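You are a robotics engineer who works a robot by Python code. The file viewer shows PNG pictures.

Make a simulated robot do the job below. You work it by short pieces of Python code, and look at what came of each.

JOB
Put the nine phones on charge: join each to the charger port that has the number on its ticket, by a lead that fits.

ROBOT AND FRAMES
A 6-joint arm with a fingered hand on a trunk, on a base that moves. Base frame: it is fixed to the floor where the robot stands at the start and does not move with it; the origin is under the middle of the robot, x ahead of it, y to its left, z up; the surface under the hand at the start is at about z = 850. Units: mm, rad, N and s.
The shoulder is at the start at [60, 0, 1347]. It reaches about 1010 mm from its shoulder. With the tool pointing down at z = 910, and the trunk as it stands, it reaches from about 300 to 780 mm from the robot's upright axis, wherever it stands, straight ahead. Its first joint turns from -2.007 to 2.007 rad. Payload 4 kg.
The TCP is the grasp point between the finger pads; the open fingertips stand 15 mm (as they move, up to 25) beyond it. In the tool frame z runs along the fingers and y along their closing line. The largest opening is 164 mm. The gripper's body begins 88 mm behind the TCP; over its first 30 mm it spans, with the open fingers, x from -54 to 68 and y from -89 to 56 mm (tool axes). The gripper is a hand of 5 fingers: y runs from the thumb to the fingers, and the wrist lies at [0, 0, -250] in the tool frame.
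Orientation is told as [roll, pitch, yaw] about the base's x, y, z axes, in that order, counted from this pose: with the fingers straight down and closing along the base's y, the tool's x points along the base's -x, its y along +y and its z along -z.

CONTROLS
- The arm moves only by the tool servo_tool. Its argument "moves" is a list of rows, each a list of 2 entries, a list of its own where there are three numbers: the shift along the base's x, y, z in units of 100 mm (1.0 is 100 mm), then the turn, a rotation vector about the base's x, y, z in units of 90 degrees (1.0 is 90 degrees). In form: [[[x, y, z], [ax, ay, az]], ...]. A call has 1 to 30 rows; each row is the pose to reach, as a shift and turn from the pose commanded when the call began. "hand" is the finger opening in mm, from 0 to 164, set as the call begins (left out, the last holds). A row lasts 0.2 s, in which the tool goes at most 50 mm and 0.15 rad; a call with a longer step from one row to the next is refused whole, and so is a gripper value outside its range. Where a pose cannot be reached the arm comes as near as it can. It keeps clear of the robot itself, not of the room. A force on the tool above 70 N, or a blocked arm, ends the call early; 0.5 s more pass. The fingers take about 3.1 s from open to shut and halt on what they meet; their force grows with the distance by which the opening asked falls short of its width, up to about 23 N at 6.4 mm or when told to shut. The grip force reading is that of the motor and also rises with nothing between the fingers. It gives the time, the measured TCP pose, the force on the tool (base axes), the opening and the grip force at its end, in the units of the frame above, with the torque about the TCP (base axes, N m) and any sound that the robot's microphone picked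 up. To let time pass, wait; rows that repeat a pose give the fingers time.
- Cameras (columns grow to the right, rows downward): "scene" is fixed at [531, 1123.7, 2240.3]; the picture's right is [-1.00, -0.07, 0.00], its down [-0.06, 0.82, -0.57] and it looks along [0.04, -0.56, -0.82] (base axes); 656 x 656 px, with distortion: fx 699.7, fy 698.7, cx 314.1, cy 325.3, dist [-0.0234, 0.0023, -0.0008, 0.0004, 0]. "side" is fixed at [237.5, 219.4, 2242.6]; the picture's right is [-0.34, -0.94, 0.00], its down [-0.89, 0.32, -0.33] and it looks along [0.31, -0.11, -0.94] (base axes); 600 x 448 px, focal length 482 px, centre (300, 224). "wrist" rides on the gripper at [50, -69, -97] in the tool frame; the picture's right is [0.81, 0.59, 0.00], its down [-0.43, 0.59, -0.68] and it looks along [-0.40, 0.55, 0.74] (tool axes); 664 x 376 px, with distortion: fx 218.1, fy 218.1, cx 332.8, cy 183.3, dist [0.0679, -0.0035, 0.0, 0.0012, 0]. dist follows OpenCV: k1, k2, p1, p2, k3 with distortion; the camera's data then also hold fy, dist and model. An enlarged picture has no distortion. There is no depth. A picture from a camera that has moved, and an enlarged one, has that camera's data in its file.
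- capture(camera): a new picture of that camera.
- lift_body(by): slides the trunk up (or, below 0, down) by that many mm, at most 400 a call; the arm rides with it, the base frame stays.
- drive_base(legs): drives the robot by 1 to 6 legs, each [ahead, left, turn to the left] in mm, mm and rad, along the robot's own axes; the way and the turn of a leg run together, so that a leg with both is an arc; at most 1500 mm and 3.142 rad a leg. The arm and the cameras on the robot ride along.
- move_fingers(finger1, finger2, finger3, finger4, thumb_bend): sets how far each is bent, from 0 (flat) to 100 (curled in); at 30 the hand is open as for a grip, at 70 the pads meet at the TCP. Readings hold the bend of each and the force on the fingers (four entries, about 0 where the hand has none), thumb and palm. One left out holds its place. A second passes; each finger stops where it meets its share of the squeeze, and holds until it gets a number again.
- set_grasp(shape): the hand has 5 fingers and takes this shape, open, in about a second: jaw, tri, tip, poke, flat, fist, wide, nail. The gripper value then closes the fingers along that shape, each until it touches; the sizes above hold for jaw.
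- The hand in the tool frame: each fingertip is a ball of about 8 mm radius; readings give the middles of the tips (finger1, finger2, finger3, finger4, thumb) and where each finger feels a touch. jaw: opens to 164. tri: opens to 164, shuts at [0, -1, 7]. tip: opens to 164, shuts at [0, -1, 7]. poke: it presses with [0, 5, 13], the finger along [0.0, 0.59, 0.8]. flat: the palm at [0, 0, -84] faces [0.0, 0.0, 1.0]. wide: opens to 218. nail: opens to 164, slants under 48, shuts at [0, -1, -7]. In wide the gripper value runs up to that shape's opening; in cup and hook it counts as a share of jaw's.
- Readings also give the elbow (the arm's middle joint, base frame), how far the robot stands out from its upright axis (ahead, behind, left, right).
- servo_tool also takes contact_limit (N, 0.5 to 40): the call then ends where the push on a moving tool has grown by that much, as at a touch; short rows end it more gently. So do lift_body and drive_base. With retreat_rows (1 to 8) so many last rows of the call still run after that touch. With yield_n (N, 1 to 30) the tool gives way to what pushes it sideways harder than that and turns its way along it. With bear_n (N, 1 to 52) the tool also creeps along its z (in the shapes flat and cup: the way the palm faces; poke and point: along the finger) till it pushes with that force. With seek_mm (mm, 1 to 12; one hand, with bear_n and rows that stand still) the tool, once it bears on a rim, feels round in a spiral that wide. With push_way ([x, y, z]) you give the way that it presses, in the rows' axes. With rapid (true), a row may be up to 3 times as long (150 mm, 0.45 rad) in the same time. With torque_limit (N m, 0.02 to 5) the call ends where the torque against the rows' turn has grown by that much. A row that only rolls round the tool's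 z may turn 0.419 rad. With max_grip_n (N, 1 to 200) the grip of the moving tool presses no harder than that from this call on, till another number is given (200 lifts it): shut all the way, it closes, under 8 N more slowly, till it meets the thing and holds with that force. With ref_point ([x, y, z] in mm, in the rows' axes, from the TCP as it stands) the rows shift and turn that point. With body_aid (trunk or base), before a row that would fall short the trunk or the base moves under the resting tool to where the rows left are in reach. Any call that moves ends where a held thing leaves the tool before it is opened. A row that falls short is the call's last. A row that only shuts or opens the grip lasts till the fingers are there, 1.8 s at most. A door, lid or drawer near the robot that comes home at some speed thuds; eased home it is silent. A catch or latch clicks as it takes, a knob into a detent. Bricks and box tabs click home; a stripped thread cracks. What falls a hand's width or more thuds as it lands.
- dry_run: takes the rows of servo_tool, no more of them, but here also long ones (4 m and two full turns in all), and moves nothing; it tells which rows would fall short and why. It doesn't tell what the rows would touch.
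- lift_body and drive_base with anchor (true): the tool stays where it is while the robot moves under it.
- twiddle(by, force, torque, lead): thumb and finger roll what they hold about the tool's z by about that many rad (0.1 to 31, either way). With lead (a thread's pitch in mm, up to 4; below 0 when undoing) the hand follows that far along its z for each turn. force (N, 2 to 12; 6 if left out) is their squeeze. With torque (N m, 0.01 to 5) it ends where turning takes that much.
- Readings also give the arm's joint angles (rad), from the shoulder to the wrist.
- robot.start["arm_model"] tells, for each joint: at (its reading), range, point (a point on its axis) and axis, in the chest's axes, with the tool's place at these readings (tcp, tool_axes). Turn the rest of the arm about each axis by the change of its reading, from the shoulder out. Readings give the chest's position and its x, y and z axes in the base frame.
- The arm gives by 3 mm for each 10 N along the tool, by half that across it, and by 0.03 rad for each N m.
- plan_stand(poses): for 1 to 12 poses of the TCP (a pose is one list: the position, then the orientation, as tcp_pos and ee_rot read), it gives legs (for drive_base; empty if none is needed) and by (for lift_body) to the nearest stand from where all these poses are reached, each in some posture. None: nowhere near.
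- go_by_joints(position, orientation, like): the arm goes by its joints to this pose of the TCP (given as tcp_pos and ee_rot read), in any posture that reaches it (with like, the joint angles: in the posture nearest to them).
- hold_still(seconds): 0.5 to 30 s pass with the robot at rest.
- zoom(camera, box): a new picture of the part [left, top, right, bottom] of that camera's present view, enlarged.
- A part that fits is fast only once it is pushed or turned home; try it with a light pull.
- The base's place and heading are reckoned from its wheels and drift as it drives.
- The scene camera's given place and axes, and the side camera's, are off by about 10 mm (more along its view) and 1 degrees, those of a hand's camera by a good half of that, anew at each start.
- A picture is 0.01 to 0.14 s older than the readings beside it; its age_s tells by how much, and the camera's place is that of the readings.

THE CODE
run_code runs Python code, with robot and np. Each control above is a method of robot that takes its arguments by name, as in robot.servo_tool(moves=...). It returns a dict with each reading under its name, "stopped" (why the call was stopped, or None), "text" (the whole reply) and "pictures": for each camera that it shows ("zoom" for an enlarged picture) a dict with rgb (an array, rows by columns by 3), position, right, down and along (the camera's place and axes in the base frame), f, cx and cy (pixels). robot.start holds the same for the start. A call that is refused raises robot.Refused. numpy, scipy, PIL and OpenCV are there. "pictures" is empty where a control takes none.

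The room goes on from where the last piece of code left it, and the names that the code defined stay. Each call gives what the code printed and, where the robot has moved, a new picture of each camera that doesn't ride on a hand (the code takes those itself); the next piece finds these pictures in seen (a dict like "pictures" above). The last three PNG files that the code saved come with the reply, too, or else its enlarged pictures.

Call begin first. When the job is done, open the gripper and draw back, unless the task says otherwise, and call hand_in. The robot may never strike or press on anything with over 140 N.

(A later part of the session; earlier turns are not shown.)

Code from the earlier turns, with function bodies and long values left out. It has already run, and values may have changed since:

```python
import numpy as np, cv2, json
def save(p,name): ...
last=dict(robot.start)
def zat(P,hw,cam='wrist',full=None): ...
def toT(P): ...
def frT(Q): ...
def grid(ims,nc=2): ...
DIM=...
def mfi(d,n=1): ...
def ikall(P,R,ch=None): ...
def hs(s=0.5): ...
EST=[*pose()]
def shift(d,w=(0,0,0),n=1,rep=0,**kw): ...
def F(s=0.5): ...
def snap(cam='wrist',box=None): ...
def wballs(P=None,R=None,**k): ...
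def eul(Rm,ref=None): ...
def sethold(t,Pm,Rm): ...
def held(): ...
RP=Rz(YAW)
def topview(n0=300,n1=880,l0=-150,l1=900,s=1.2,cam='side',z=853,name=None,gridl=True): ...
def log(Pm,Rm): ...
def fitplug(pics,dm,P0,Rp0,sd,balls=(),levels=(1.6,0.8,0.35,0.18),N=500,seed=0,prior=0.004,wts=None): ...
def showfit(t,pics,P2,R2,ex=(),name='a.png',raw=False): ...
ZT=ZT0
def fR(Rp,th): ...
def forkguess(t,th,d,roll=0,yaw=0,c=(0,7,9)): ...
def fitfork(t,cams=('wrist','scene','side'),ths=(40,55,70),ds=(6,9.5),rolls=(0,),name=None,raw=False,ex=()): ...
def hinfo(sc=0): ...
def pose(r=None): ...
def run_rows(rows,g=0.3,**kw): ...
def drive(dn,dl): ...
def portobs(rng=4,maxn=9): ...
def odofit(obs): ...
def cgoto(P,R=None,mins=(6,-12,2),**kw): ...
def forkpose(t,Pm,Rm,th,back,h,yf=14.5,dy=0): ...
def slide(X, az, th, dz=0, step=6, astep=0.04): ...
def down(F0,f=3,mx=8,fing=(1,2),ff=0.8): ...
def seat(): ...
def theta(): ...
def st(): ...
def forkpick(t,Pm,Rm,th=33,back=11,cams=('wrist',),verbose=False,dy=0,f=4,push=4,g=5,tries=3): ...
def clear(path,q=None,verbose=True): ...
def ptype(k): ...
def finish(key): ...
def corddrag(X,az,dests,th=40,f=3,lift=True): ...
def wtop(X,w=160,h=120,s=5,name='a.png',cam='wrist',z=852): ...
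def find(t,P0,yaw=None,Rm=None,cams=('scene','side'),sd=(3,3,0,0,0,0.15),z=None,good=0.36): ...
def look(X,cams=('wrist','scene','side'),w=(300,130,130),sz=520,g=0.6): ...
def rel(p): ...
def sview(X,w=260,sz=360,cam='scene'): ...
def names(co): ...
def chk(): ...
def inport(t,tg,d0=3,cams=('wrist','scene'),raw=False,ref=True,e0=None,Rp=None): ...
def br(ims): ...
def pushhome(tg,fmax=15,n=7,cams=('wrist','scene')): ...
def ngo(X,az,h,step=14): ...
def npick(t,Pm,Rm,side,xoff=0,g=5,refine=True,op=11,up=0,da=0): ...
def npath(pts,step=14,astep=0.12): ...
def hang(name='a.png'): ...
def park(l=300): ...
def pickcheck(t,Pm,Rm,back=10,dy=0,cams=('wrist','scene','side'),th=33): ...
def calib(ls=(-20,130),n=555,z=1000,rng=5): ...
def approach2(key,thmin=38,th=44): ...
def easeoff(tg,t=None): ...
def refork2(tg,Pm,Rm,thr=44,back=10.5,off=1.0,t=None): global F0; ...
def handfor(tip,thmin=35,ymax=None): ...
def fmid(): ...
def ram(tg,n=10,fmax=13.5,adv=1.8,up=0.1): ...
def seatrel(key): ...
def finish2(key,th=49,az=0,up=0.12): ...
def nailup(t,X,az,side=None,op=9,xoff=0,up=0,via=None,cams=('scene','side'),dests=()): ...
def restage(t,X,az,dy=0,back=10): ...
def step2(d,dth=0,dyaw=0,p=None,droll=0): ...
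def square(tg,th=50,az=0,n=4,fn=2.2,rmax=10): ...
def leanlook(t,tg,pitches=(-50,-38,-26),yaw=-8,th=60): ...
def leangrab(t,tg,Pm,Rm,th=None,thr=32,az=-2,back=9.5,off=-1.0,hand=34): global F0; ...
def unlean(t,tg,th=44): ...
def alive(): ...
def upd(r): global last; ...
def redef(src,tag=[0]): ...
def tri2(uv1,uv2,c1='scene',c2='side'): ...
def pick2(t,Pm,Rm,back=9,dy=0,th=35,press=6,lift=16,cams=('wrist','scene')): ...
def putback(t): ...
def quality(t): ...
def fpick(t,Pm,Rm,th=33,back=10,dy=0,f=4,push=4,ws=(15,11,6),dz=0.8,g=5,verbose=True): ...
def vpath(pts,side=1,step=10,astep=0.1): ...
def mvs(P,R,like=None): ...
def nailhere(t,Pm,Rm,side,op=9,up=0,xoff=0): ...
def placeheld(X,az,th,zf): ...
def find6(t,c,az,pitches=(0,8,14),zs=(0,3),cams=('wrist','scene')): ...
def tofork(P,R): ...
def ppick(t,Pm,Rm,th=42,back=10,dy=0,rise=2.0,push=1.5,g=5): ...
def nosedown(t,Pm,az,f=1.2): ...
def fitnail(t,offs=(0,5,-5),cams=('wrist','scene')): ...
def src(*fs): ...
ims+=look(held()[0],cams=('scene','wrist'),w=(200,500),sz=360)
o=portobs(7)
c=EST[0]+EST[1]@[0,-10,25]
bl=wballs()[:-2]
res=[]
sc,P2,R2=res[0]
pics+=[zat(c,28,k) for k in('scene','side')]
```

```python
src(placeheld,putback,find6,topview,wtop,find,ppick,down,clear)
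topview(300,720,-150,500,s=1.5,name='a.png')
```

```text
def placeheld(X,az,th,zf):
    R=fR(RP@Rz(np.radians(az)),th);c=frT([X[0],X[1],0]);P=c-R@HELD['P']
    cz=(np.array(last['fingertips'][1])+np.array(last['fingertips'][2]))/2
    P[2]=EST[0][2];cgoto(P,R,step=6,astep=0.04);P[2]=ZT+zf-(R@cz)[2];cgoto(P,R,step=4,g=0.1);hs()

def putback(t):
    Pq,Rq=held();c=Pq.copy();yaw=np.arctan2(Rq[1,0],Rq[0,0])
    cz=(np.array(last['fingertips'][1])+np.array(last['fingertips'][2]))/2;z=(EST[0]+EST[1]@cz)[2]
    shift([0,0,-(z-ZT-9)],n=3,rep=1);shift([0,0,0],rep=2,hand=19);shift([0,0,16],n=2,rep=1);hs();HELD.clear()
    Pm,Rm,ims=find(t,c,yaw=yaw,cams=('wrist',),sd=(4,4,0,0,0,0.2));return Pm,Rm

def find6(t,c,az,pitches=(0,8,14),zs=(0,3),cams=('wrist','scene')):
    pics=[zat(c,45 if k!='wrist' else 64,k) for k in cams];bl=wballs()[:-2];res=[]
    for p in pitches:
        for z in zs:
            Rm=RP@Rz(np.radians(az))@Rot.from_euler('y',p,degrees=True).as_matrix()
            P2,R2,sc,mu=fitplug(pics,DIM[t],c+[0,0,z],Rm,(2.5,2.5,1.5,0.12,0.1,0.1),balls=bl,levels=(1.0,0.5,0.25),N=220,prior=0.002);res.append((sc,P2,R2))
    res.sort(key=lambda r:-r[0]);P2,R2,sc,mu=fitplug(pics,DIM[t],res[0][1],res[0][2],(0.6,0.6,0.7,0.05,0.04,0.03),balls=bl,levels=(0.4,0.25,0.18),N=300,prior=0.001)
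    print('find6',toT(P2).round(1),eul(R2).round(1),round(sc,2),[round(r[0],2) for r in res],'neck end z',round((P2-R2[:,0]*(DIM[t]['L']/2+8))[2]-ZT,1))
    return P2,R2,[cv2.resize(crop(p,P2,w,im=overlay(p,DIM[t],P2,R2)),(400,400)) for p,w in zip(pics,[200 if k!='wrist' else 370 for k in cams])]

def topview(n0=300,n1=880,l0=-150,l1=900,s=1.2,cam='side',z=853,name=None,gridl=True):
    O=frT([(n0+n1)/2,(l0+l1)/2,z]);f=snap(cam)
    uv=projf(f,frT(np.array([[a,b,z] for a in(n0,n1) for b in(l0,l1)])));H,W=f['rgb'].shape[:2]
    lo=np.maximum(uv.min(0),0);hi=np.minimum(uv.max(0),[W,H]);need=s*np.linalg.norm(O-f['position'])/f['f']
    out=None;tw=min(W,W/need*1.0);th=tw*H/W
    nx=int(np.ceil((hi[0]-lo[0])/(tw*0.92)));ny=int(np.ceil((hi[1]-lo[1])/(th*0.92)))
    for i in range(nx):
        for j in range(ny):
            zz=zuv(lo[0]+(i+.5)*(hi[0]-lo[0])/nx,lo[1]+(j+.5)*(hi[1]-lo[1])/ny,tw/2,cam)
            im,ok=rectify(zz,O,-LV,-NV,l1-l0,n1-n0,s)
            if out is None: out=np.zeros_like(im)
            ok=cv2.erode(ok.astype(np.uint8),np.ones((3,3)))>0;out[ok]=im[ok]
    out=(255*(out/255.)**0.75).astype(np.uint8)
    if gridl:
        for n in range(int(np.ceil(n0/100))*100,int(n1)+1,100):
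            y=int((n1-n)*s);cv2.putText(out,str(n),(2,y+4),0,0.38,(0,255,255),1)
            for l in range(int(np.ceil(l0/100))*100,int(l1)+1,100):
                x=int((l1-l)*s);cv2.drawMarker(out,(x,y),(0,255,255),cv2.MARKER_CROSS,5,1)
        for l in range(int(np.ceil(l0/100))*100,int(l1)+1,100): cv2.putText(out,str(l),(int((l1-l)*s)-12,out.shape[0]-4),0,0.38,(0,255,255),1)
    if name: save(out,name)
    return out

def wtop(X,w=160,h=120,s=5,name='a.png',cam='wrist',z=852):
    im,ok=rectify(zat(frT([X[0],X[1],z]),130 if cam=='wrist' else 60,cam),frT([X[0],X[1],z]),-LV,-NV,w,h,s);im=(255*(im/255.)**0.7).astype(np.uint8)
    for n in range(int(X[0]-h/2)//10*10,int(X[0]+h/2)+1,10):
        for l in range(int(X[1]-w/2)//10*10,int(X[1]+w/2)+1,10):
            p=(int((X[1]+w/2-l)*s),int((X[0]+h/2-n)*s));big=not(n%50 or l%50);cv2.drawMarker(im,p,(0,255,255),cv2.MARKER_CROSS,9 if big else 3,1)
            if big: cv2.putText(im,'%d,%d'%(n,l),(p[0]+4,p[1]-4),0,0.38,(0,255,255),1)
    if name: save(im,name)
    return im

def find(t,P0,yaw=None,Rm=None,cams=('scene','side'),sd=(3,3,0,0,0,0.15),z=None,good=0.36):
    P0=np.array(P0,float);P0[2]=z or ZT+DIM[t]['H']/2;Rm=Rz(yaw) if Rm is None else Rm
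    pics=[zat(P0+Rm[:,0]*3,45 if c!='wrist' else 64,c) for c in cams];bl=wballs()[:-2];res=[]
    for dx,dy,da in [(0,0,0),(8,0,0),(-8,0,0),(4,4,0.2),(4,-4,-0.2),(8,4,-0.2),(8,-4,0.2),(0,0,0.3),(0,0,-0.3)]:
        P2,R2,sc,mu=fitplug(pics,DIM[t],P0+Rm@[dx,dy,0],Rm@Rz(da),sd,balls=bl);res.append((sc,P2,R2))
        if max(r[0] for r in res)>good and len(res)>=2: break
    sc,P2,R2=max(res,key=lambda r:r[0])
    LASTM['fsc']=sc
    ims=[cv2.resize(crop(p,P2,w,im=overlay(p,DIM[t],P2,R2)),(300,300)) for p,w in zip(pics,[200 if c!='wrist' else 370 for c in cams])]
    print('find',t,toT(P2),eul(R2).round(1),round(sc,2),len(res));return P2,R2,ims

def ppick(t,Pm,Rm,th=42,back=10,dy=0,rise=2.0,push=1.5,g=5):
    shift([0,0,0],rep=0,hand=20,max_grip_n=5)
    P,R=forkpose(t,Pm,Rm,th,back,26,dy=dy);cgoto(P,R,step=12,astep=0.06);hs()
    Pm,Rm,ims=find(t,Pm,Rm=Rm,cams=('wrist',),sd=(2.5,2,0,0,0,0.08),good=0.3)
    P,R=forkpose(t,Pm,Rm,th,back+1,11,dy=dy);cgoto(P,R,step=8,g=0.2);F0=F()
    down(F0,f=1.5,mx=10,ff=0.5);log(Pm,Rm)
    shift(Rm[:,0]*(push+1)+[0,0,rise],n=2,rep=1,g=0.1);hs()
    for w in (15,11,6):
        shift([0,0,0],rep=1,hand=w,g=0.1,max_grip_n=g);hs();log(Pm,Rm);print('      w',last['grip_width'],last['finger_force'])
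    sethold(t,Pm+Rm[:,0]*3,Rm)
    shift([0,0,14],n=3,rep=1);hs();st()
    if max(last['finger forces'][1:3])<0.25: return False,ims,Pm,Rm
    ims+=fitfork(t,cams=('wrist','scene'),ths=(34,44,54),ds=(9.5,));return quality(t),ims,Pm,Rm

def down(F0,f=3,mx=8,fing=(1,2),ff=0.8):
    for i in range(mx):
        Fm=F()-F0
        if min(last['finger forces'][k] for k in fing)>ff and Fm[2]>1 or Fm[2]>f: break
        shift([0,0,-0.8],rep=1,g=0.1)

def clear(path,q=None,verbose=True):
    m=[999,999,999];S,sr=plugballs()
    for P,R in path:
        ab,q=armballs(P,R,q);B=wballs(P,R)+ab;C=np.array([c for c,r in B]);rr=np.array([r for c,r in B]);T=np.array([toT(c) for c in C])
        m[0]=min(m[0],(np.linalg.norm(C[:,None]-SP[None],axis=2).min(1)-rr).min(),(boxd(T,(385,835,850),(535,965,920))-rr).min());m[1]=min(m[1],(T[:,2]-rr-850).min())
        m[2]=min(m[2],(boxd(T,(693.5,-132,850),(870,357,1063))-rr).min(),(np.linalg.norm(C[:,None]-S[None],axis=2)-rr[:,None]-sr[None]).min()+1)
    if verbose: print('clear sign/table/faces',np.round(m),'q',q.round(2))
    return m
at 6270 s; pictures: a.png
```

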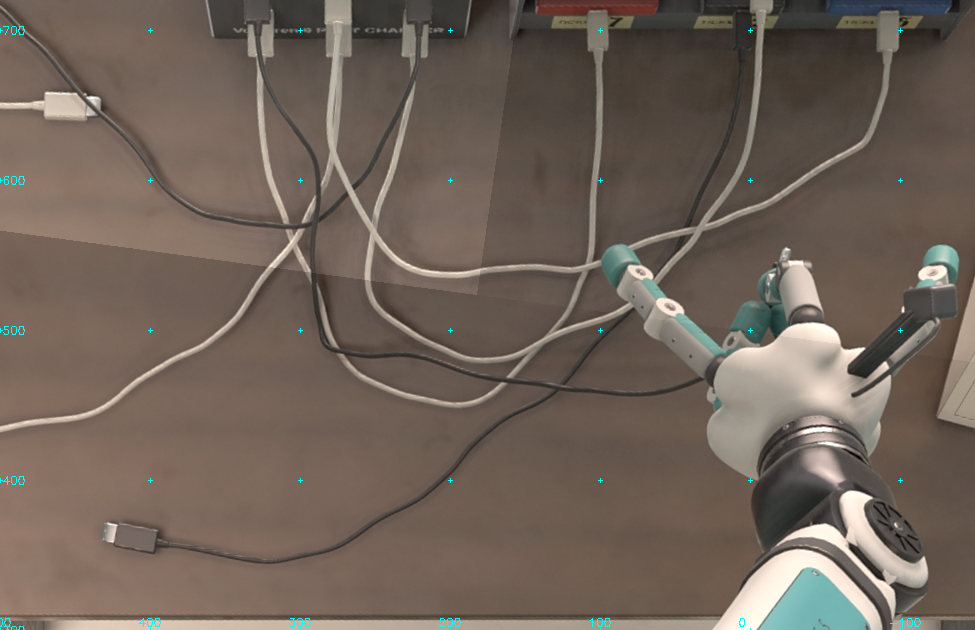

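```python
slide((440,90),6,42,dz=-50,step=8);st()
slide((395,112),6,38,dz=-45,step=8);st()
ims=look(held()[0],cams=('wrist',),w=(370,),sz=400)
save(grid(br(ims)),'a.png');topview(300,720,-50,400,s=1.5,cam='scene',name='b.png');print(np.round(last['joint angles'],2))
```

```text
slide [440.   90.  924.9] [0.1, 1.4, 1.6, 0.0, 0.0]
    [24.0, 70.0, 70.0, 23.0, 68.0] [[6.9, 7.7, 4.6], [-7.4, 7.9, 4.8]] [0.4, -9.1, 3.4] [1.4, 1.6] 4.7 11.8
follow err 67.2 time: 6275.3
tcp_pos: [446.2, 4.0, 941.6]
ee_rot: [-0.727, 0.0, 1.472]
wrist_force: [0.0, -0.5, 0.1]
ft_torque: [-0.02, -0.01, 0.01]
grip_width: 11.8

slide [439.6  89.6 925.6] [0.0, 1.3, 1.4, 0.1, 0.1]
    [24.0, 70.0, 70.0, 23.0, 68.0] [[6.9, 7.7, 4.6], [-7.4, 7.9, 4.8]] [0.4, -9.1, 3.4] [1.3, 1.4] 5.1 11.8
[ 0.96  0.14  0.    2.56 -1.4  -0.52 -2.45]
at 6276 s; pictures: scene, side, a.png, b.png
```

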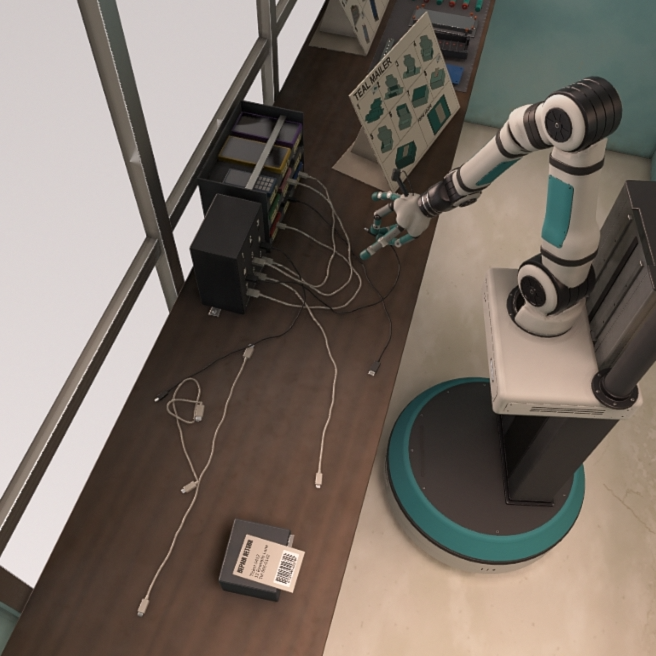

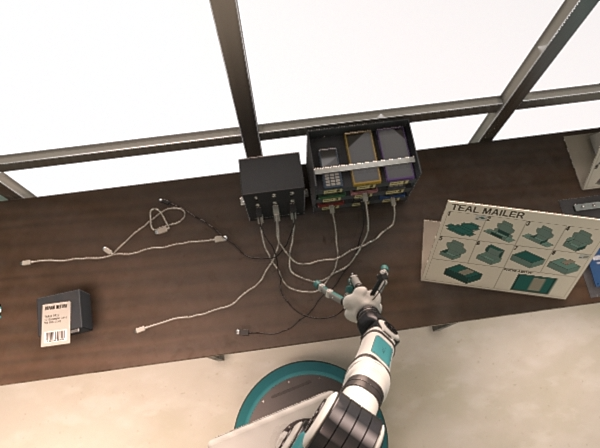

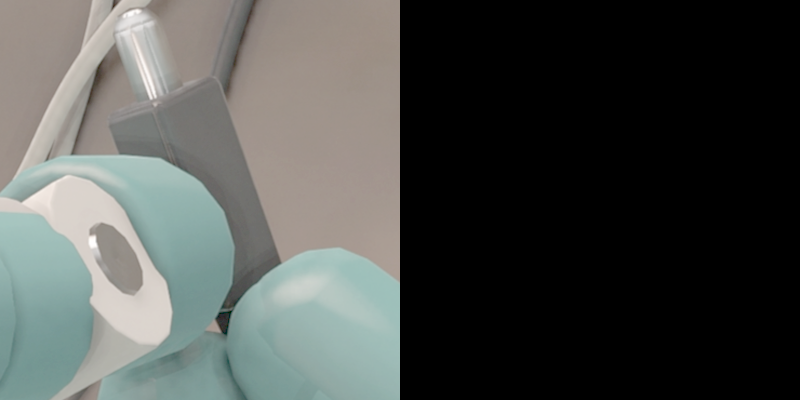

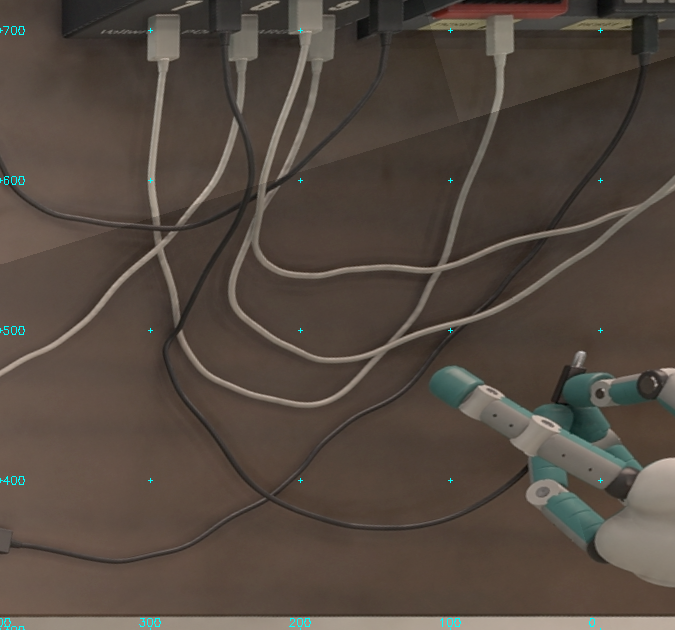

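```python
slide((442,100),4,37,dz=-52,step=6);st()
ims=look(held()[0],cams=('wrist',),w=(370,),sz=400)
save(grid(br(ims)),'a.png');topview(300,600,-50,350,s=2,cam='scene',name='b.png');print(np.round(last['joint angles'],2))
```

```text
slide [442.1  99.7 873.7] [0.0, 1.2, 1.4, 0.1, 0.0]
    [24.0, 70.0, 70.0, 23.0, 68.0] [[6.9, 7.7, 4.6], [-7.4, 7.9, 4.8]] [0.4, -9.1, 3.4] [1.2, 1.4] 4.9 11.8
[ 0.88  0.28  0.    2.54 -1.12 -0.45 -2.66]
at 6279 s; pictures: scene, side, a.png, b.png
```

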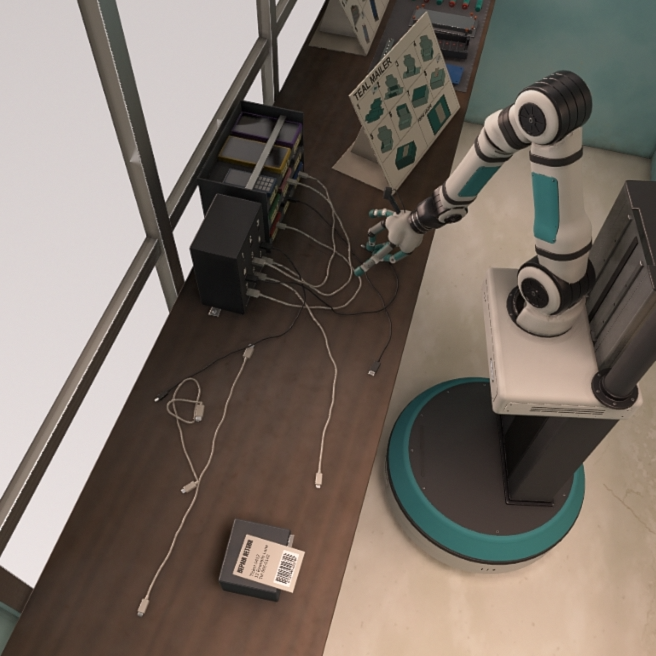

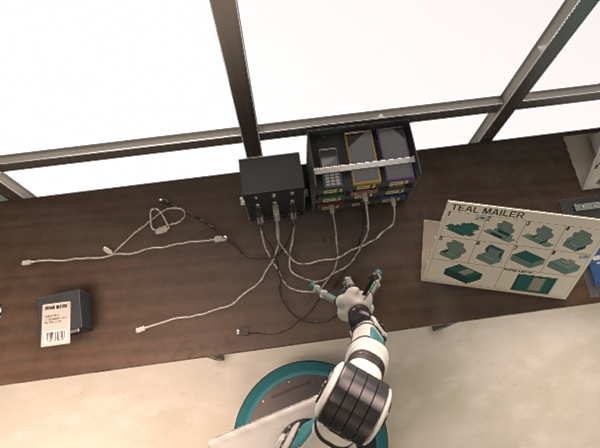

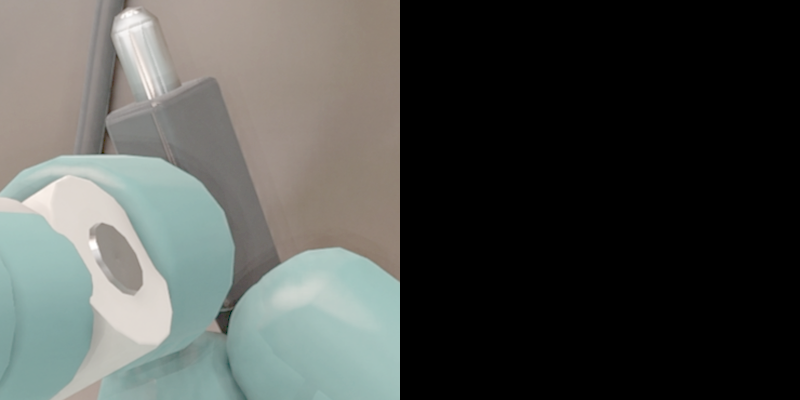

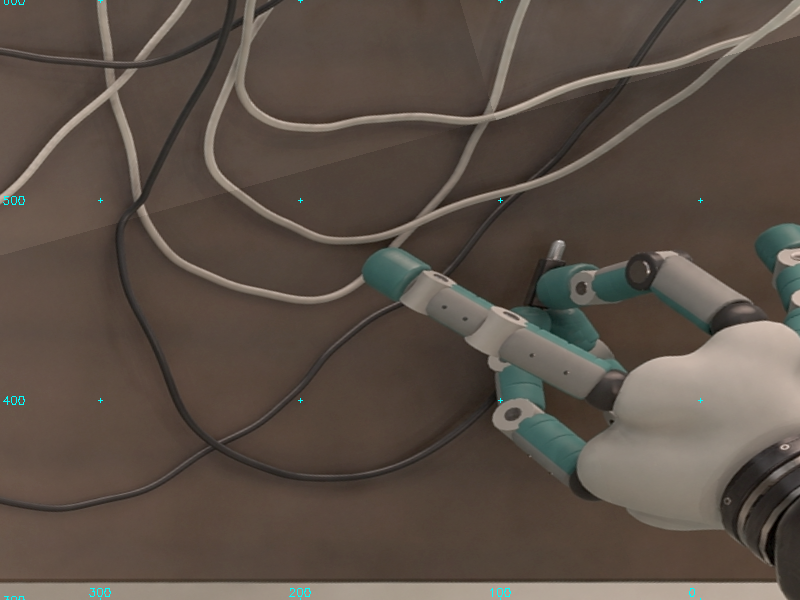

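```python
slide((436,108),16,35,dz=-6,step=4);st();print(np.round(last['joint angles'],2))
Pm,Rm=putback('B')
wtop(toT(Pm)[:2]-[10,0],name='a.png');topview(300,600,-50,350,s=2,cam='scene',name='b.png')
```

```text
slide [435.9 107.8 867.2] [0.0, 1.4, 1.5, 0.1, 0.1]
    [24.0, 70.0, 70.0, 23.0, 68.0] [[6.9, 7.7, 4.6], [-7.4, 7.9, 4.8]] [0.4, -9.1, 3.4] [1.4, 1.5] 4.5 11.8
[ 0.92  0.31  0.    2.48 -1.51 -0.49 -2.5 ]
find B [449.02 100.58 854.75] [  0.    0.  -23.9] 0.28 9
at 6285 s; pictures: scene, side, a.png, b.png
```

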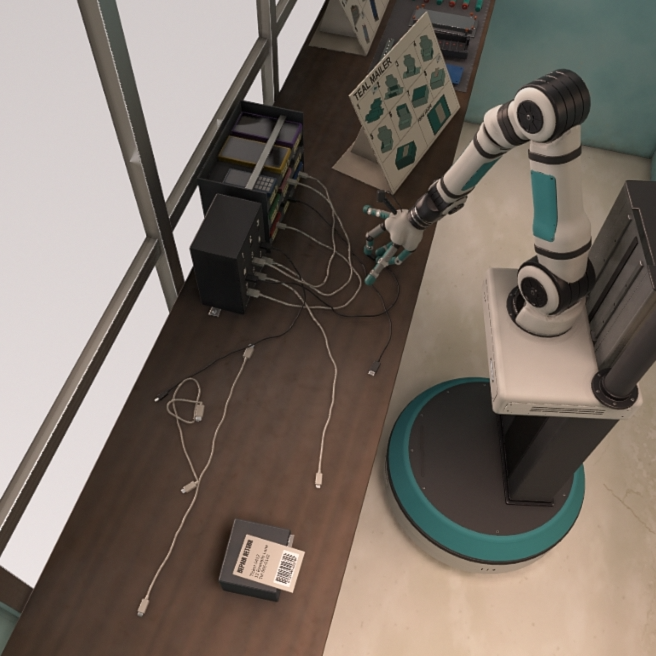

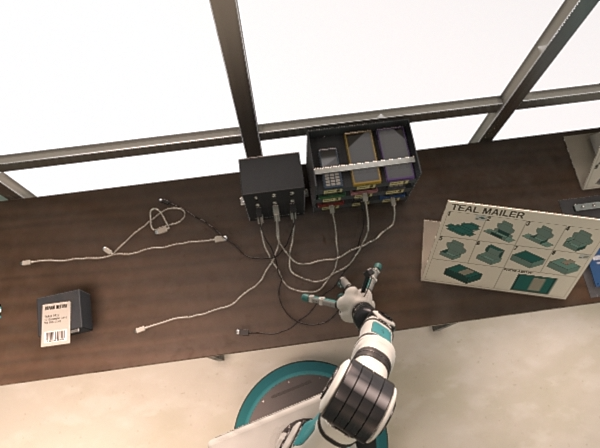

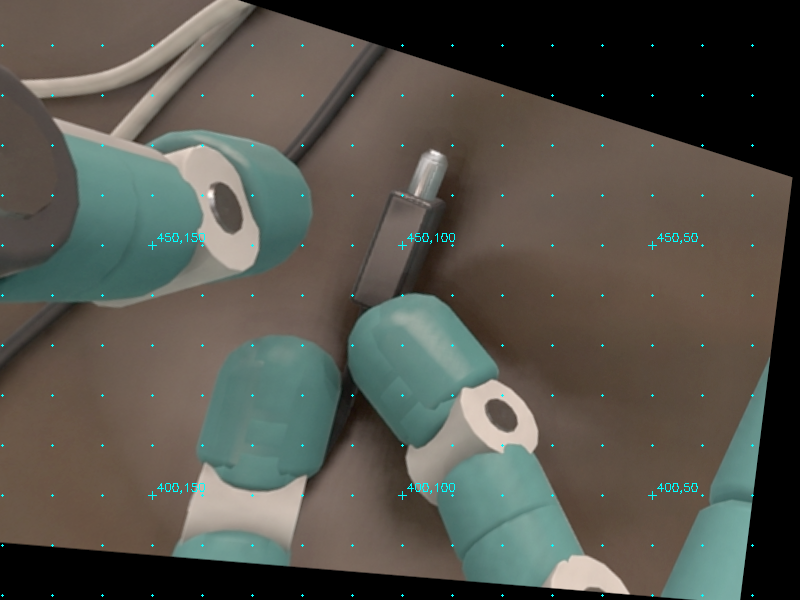

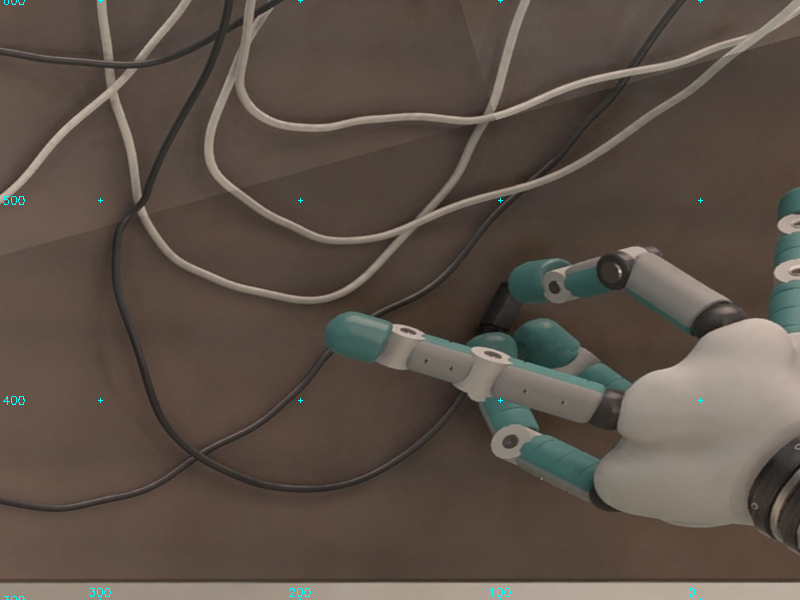

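```python
Pb,Rb=Pm.copy(),Rm.copy()
cgoto(frT([470,0,990]),fR(RP,48),step=20,astep=0.08);hs()
drive(0,330);print(toT(np.r_[last['robot x, y, heading'][:2],0]))
calib(ls=(300,170),n=560,z=1040)
for th in(35,38):
    P,R=forkpose('B',Pb,Rb,th,9,8);print(th,[q.round(2) for q in ikall(P,R)])
save(grid(br(look(Pb,cams=('scene','side'),w=(200,200),sz=400))),'a.png')
```

```text
None [107.8, 571.3, 0.039] [471.45 320.71 990.04] []
[-12.52 581.25   0.  ]
[('c', 1)]
[('c', 3), ('c', 2), ('c', 1)]
4 odo [-1.42  6.41  3.41] -11.1 mrad rms 0.63
35 [array([ 1.27,  0.64,  0.  ,  1.91, -1.78, -0.35, -1.89]), array([1.27, 0.64, 0.  , 1.9 , 1.36, 0.35, 1.26])]
38 [array([ 1.28,  0.65,  0.  ,  1.93, -1.58, -0.38, -2.1 ]), array([1.28, 0.65, 0.  , 1.93, 1.57, 0.38, 1.05])]
at 6294 s; pictures: scene, side, a.png
```

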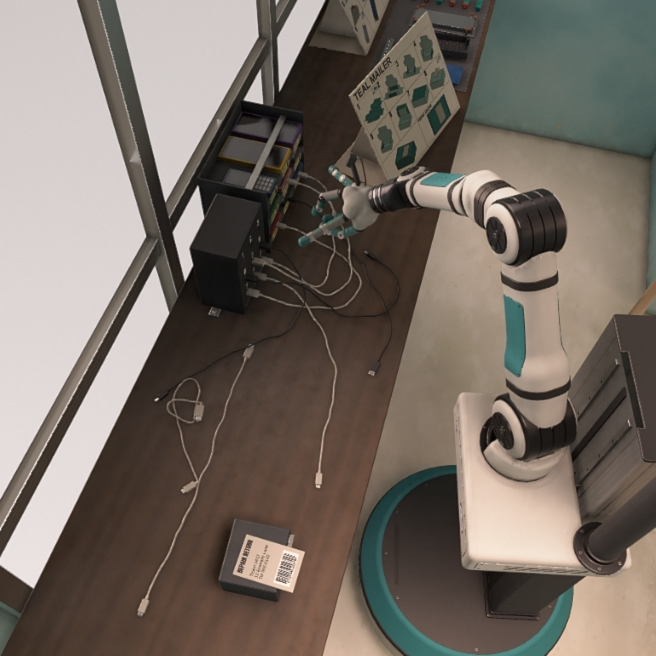

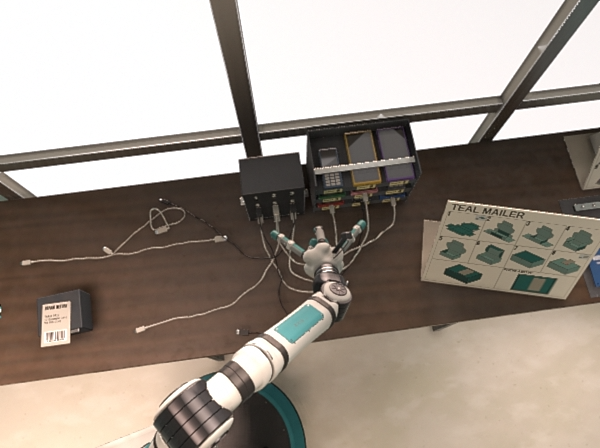

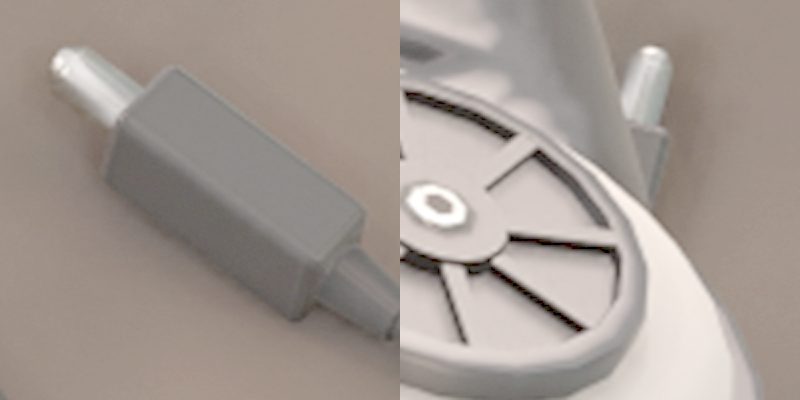

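```python
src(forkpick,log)
Pm,Rm,ims=find('B',Pb,Rm=Rb,cams=('scene',),sd=(3,3,0,0,0,0.1))
P,R=forkpose('B',Pm,Rm,35,9,85);cgoto(P+[0,0,40],R,step=20,astep=0.08);cgoto(P-[0,0,40],R,step=15);hs()
Pm,Rm,ims=find('B',Pm,Rm=Rm,cams=('wrist',),sd=(4,4,0,0,0,0.1))
Pm,Rm=pick2('B',Pm,Rm,cams=('wrist',))
print(theta(),eul(held()[1]))
```

```text
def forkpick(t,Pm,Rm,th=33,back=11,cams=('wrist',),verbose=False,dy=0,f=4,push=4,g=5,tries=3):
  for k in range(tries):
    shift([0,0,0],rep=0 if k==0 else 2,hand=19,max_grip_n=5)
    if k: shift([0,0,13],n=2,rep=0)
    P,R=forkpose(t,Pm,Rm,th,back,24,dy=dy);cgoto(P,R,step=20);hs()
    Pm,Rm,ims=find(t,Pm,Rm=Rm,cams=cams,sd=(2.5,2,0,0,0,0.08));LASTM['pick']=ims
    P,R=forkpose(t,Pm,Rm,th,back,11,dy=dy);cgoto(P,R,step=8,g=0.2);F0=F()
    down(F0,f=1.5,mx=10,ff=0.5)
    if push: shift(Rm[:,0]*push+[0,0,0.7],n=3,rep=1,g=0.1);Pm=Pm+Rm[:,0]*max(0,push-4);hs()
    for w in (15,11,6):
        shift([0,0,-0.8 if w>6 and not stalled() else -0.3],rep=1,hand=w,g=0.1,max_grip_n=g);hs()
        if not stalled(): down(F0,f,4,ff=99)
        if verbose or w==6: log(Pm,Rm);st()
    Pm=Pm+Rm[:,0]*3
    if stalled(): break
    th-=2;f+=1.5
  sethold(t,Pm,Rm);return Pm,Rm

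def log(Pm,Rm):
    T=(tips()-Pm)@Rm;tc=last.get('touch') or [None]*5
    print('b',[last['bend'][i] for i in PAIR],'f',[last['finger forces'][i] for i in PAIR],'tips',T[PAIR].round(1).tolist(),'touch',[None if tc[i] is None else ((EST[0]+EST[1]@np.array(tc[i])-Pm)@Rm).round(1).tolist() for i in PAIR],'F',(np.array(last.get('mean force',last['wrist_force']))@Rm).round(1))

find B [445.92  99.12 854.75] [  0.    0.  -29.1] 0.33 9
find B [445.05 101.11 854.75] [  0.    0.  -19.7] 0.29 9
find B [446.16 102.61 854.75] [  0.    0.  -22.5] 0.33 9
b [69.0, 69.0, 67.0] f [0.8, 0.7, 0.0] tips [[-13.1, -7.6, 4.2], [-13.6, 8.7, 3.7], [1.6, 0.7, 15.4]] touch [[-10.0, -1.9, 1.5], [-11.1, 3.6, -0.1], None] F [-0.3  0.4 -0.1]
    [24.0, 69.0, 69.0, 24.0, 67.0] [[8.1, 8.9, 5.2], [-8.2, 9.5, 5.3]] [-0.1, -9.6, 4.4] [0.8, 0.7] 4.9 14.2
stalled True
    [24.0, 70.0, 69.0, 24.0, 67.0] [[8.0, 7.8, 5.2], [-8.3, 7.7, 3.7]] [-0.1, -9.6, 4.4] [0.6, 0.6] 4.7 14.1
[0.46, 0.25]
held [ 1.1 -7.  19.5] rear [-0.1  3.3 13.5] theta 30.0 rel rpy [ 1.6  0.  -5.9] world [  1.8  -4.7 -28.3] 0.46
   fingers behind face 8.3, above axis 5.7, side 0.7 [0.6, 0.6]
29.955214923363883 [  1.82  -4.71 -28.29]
at 6327 s; pictures: scene, side, a.png
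```

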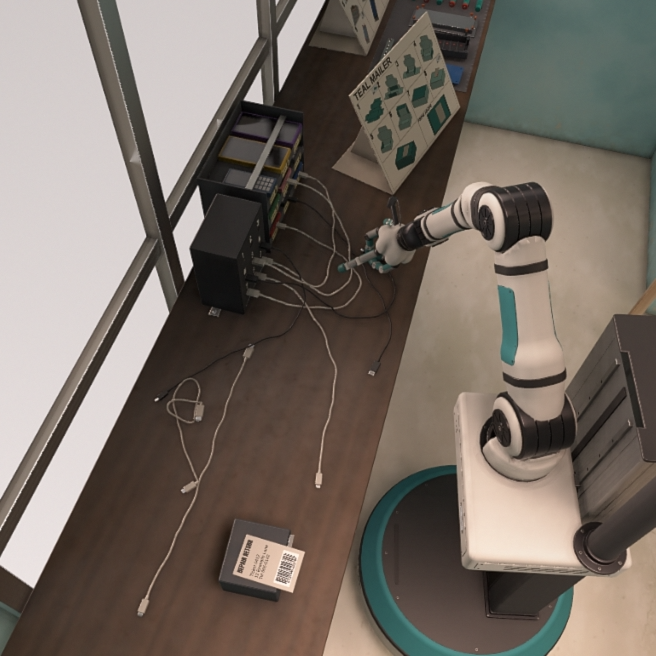

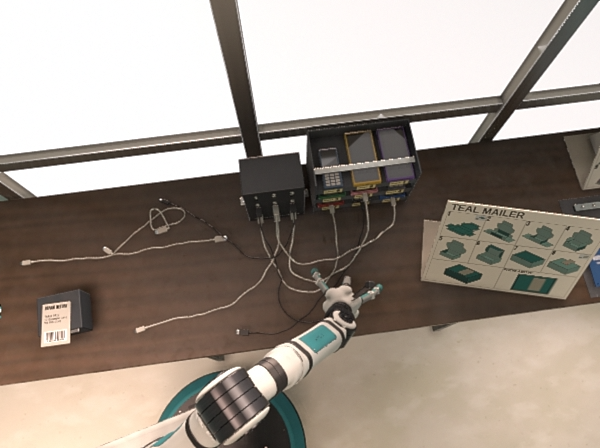

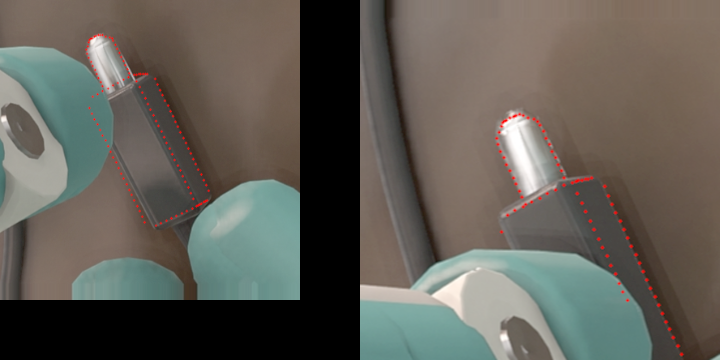

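```python
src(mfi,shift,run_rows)
for b in (69,71):
    r=upd(robot.move_fingers(thumb_bend=b));hs();st();print(last['finger forces'])
    ims=fitfork('B',cams=('wrist',),ths=(32,44),ds=(9.5,));seat()
save(grid(br(ims+look(held()[0],cams=('scene',),w=(200,),sz=360))),'a.png')
```

```text
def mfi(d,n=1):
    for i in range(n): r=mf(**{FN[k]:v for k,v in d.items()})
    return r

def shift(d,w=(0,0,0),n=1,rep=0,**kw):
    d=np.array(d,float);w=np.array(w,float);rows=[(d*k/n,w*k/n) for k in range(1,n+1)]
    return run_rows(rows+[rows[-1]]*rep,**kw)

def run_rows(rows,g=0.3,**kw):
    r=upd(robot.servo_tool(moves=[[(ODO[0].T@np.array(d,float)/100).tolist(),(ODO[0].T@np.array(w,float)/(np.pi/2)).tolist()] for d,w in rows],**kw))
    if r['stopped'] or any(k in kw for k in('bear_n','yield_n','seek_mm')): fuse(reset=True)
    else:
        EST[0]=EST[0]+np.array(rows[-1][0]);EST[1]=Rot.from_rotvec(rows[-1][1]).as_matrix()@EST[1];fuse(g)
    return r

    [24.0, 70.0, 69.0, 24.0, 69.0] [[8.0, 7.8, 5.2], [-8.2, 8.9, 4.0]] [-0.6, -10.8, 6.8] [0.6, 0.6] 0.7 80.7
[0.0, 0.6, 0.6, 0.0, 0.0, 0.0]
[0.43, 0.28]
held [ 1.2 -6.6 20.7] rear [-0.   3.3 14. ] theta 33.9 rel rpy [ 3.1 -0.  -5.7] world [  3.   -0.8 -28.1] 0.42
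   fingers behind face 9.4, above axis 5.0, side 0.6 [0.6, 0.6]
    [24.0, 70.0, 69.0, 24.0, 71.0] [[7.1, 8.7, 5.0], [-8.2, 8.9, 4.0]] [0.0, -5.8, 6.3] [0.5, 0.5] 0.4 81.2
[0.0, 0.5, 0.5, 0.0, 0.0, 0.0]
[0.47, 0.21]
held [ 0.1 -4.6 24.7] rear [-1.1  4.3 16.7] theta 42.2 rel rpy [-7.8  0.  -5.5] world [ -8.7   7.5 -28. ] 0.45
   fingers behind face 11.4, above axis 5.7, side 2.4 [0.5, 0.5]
at 6332 s; pictures: scene, side, a.png
```

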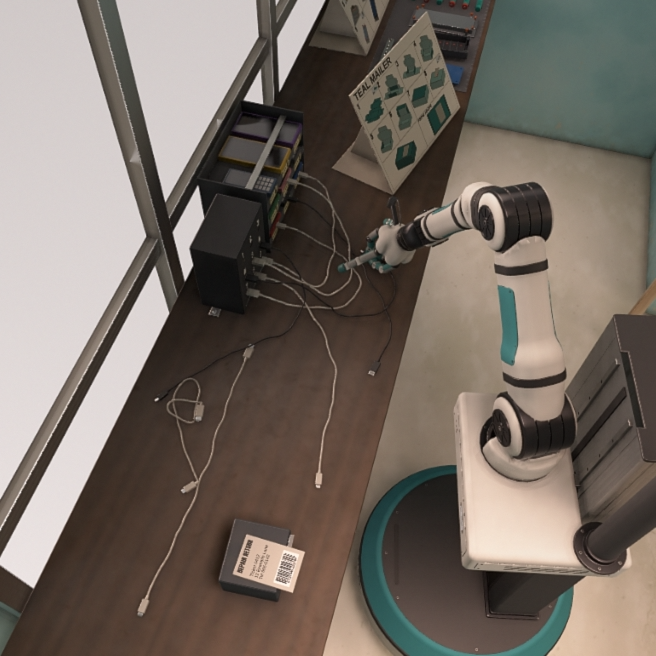

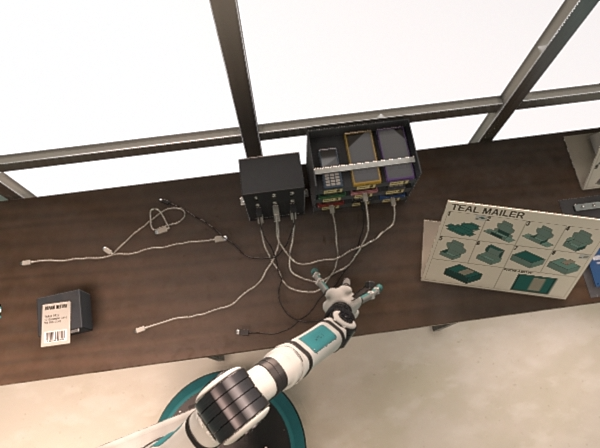

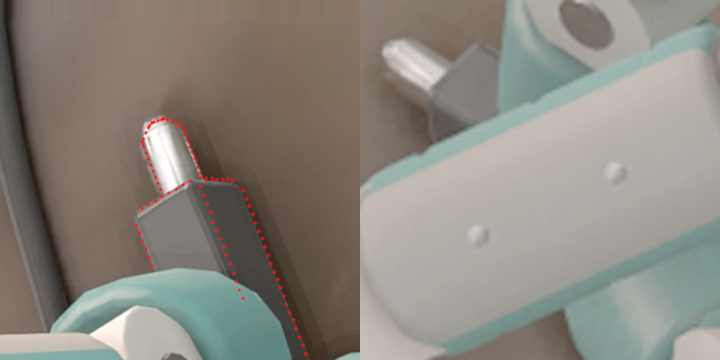

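```python
r=upd(robot.move_fingers(thumb_bend=69));hs();st()
cz=(np.array(last['fingertips'][1])+np.array(last['fingertips'][2]))/2;z=(EST[0]+EST[1]@cz)[2];print(z-ZT)
F0=F();shift([0,0,-(z-ZT-10)],n=3,rep=1)
for k in range(9):
    shift([0,0,-0.8],rep=1,g=0.1);Fm=F()-F0;print(Fm.round(1),(EST[0]+EST[1]@cz)[2]-ZT);st()
    if Fm[2]>4: break
save(grid(br(look(held()[0],cams=('wrist','scene',),w=(370,200,),sz=360))),'a.png')
```

```text
[24.0, 70.0, 69.0, 24.0, 69.0] [[7.1, 8.7, 5.0], [-8.2, 8.9, 4.0]] [-0.1, -10.9, 7.7] [0.6, 0.5] 0.8 80.7
13.334727014518876
[-0.1 -0.4  0.2] 9.480249588322067
    [24.0, 70.0, 69.0, 24.0, 69.0] [[7.1, 8.7, 5.0], [-8.2, 8.9, 4.0]] [-0.1, -10.9, 7.7] [0.6, 0.5] 0.7 80.7
[-1.  -0.1  1.8] 8.813892875296801
    [24.0, 70.0, 70.0, 24.0, 69.0] [[7.7, 7.9, 4.1], [-8.2, 7.5, 4.2]] [-0.1, -10.9, 7.7] [1.0, 0.7] 1.0 80.7
[-1.4 -0.5  2.2] 8.224694383730252
    [24.0, 70.0, 70.0, 24.0, 68.0] [[7.7, 7.9, 4.1], [-8.2, 7.5, 4.2]] [-0.3, -11.3, 7.2] [1.2, 0.8] 1.8 79.9
[-1.5  0.6  2.5] 7.614624544798062
    [24.0, 70.0, 70.0, 24.0, 68.0] [[6.5, 8.1, 3.9], [-8.2, 7.5, 4.2]] [-0.3, -11.3, 7.2] [1.2, 1.2] 1.6 79.9
[-0.7  0.2  4.3] 7.025645176493981
    [24.0, 70.0, 70.0, 24.0, 68.0] [[7.3, 7.0, 3.3], [-8.2, 7.5, 4.2]] [-0.3, -11.9, 7.1] [1.3, 1.2] 1.7 79.9
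at 6340 s; pictures: scene, side, a.png
```

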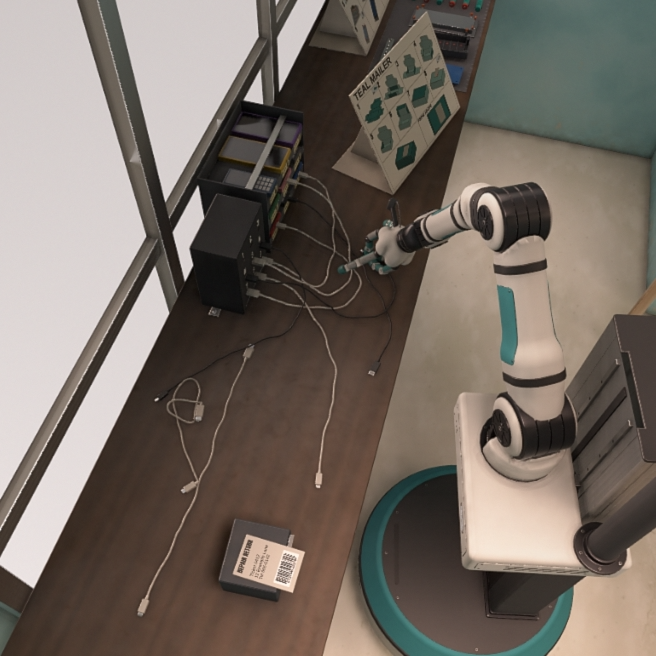

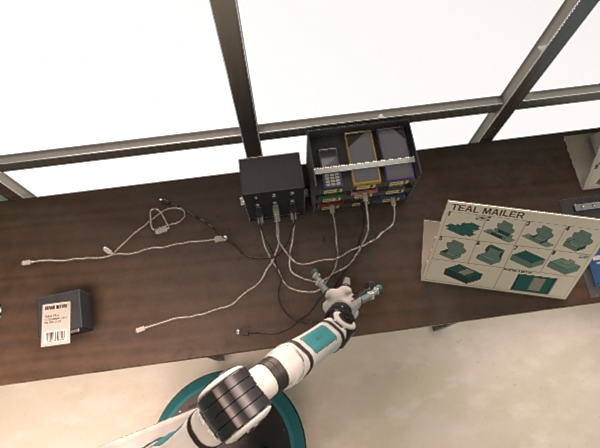

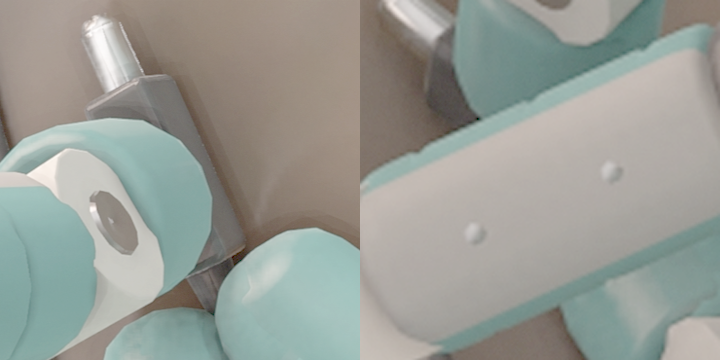

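```python
r=upd(robot.move_fingers(finger2=72,finger3=72));hs();st();print((F()-F0).round(1),last['touch'])
shift([0,0,12],n=3,rep=1);hs();st();hs(2);st()
ims=fitfork('B',cams=('wrist',),ths=(32,44),ds=(9.5,));seat()
save(grid(br(ims+look(held()[0],cams=('wrist','scene',),w=(370,200,),sz=360))),'a.png')
```

```text
[24.0, 70.0, 70.0, 24.0, 69.0] [[7.2, 6.9, 4.7], [-6.8, 7.4, 4.4]] [0.4, -9.8, 6.5] [1.8, 1.8] 2.6 80.5
[-0.9  0.4  5.9] [None, [2.4, 8.6, 7.6], [-2.5, 6.6, 8.7], None, [-0.5, -8.2, 13.8]]
    [24.0, 68.0, 68.0, 24.0, 69.0] [[6.6, 7.3, 7.0], [-7.4, 8.4, 6.9]] [0.6, -10.0, 7.1] [0.7, 0.6] 0.5 80.2
    [24.0, 68.0, 68.0, 24.0, 69.0] [[6.6, 7.3, 7.0], [-7.4, 8.4, 6.9]] [0.6, -10.0, 7.1] [0.7, 0.6] 0.7 80.2
[0.28, 0.24]
held [-0.1 -8.  19.2] rear [-2.   1.8 12.6] theta 33.9 rel rpy [22.3  0.  -8.9] world [ 22.2  -0.9 -31.2] 0.29
   fingers behind face 7.8, above axis 2.3, side 2.1 [0.7, 0.6]
at 6346 s; pictures: scene, side, a.png
```

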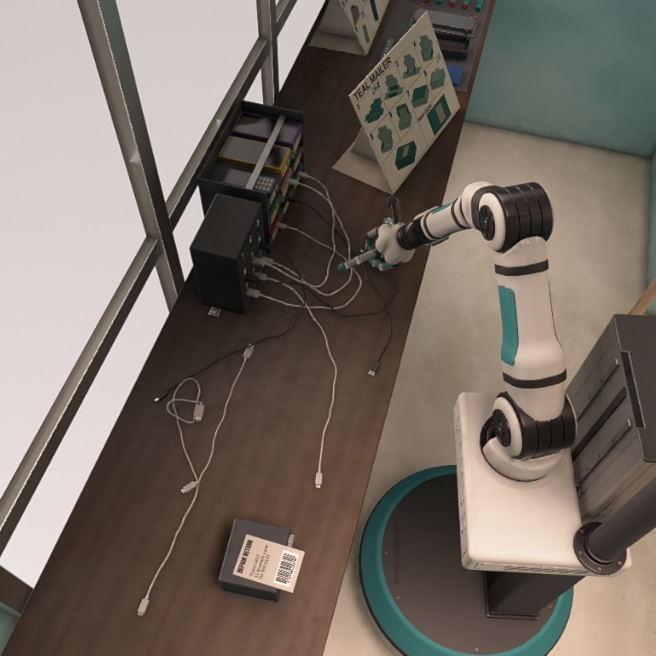

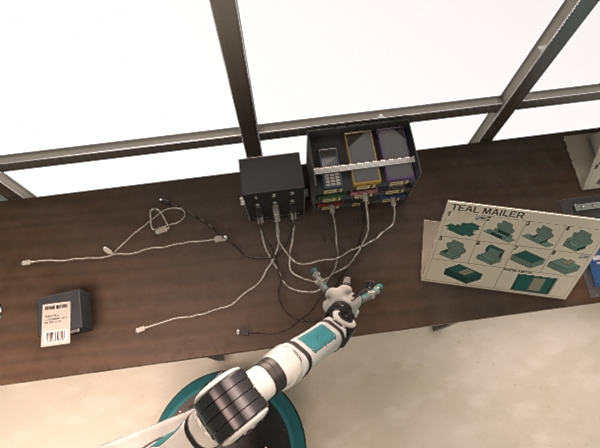

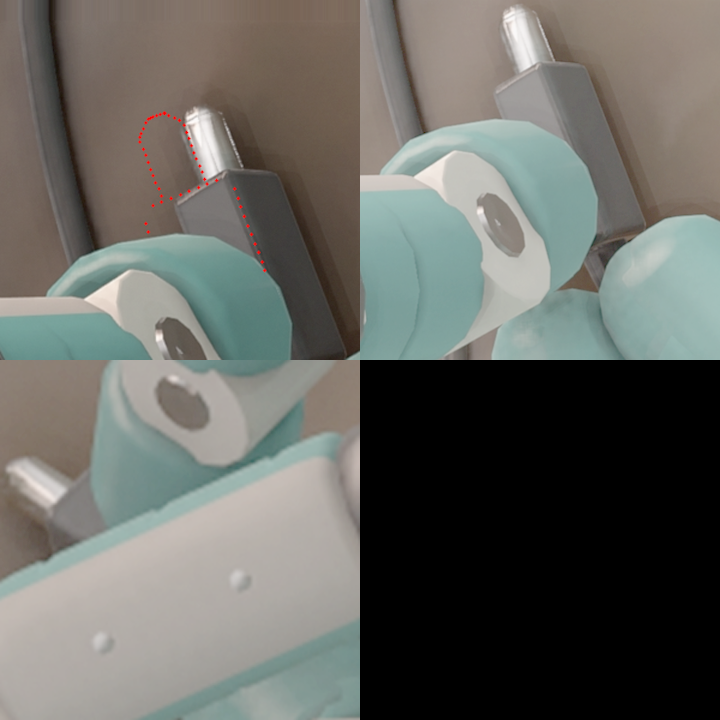

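```python
Pm,Rm=putback('B');print(last['shape']);st()
Pm,Rm=pick2('B',Pm,Rm,cams=('wrist',),dy=-3,press=7)
print(theta(),eul(held()[1]))
```

```text
find B [457.    99.8  854.75] [  0.   0. -29.] 0.37 2
tri
    [0.0, 65.0, 65.0, 0.0, 65.0] [[11.1, 15.0, 7.3], [-10.2, 13.9, 7.2]] [-0.2, -18.6, 7.1] [0.0, 0.0] 0.1 19.2
find B [457.68  98.72 854.75] [  0.    0.  -29.2] 0.31 9
b [69.0, 70.0, 67.0] f [1.1, 1.1, 0.0] tips [[-14.6, -9.1, 5.7], [-12.4, 6.6, 5.9], [1.1, -1.4, 16.0]] touch [[-11.5, -3.1, 3.3], [-10.9, 1.2, 3.9], None] F [-0.3  0.2 -0.2]
    [24.0, 69.0, 70.0, 23.0, 67.0] [[9.0, 9.4, 5.0], [-6.7, 8.2, 5.6]] [0.5, -9.0, 5.3] [1.1, 1.1] 5.4 13.6
stalled True
    [24.0, 69.0, 70.0, 23.0, 68.0] [[8.0, 7.5, 5.5], [-7.2, 7.0, 5.6]] [0.5, -9.0, 5.3] [1.4, 1.4] 5.3 11.0
[0.25, 0.24]
held [-1.8 -6.8 24.3] rear [-2.7  1.2 15.5] theta 47.8 rel rpy [22.   0.  -4.7] world [ 21.   12.6 -37. ] 0.27
   fingers behind face 11.1, above axis 3.5, side 3.0 [1.4, 1.4]
47.837686696984676 [ 20.97  12.62 -37.05]
at 6385 s; pictures: scene, side, a.png
```

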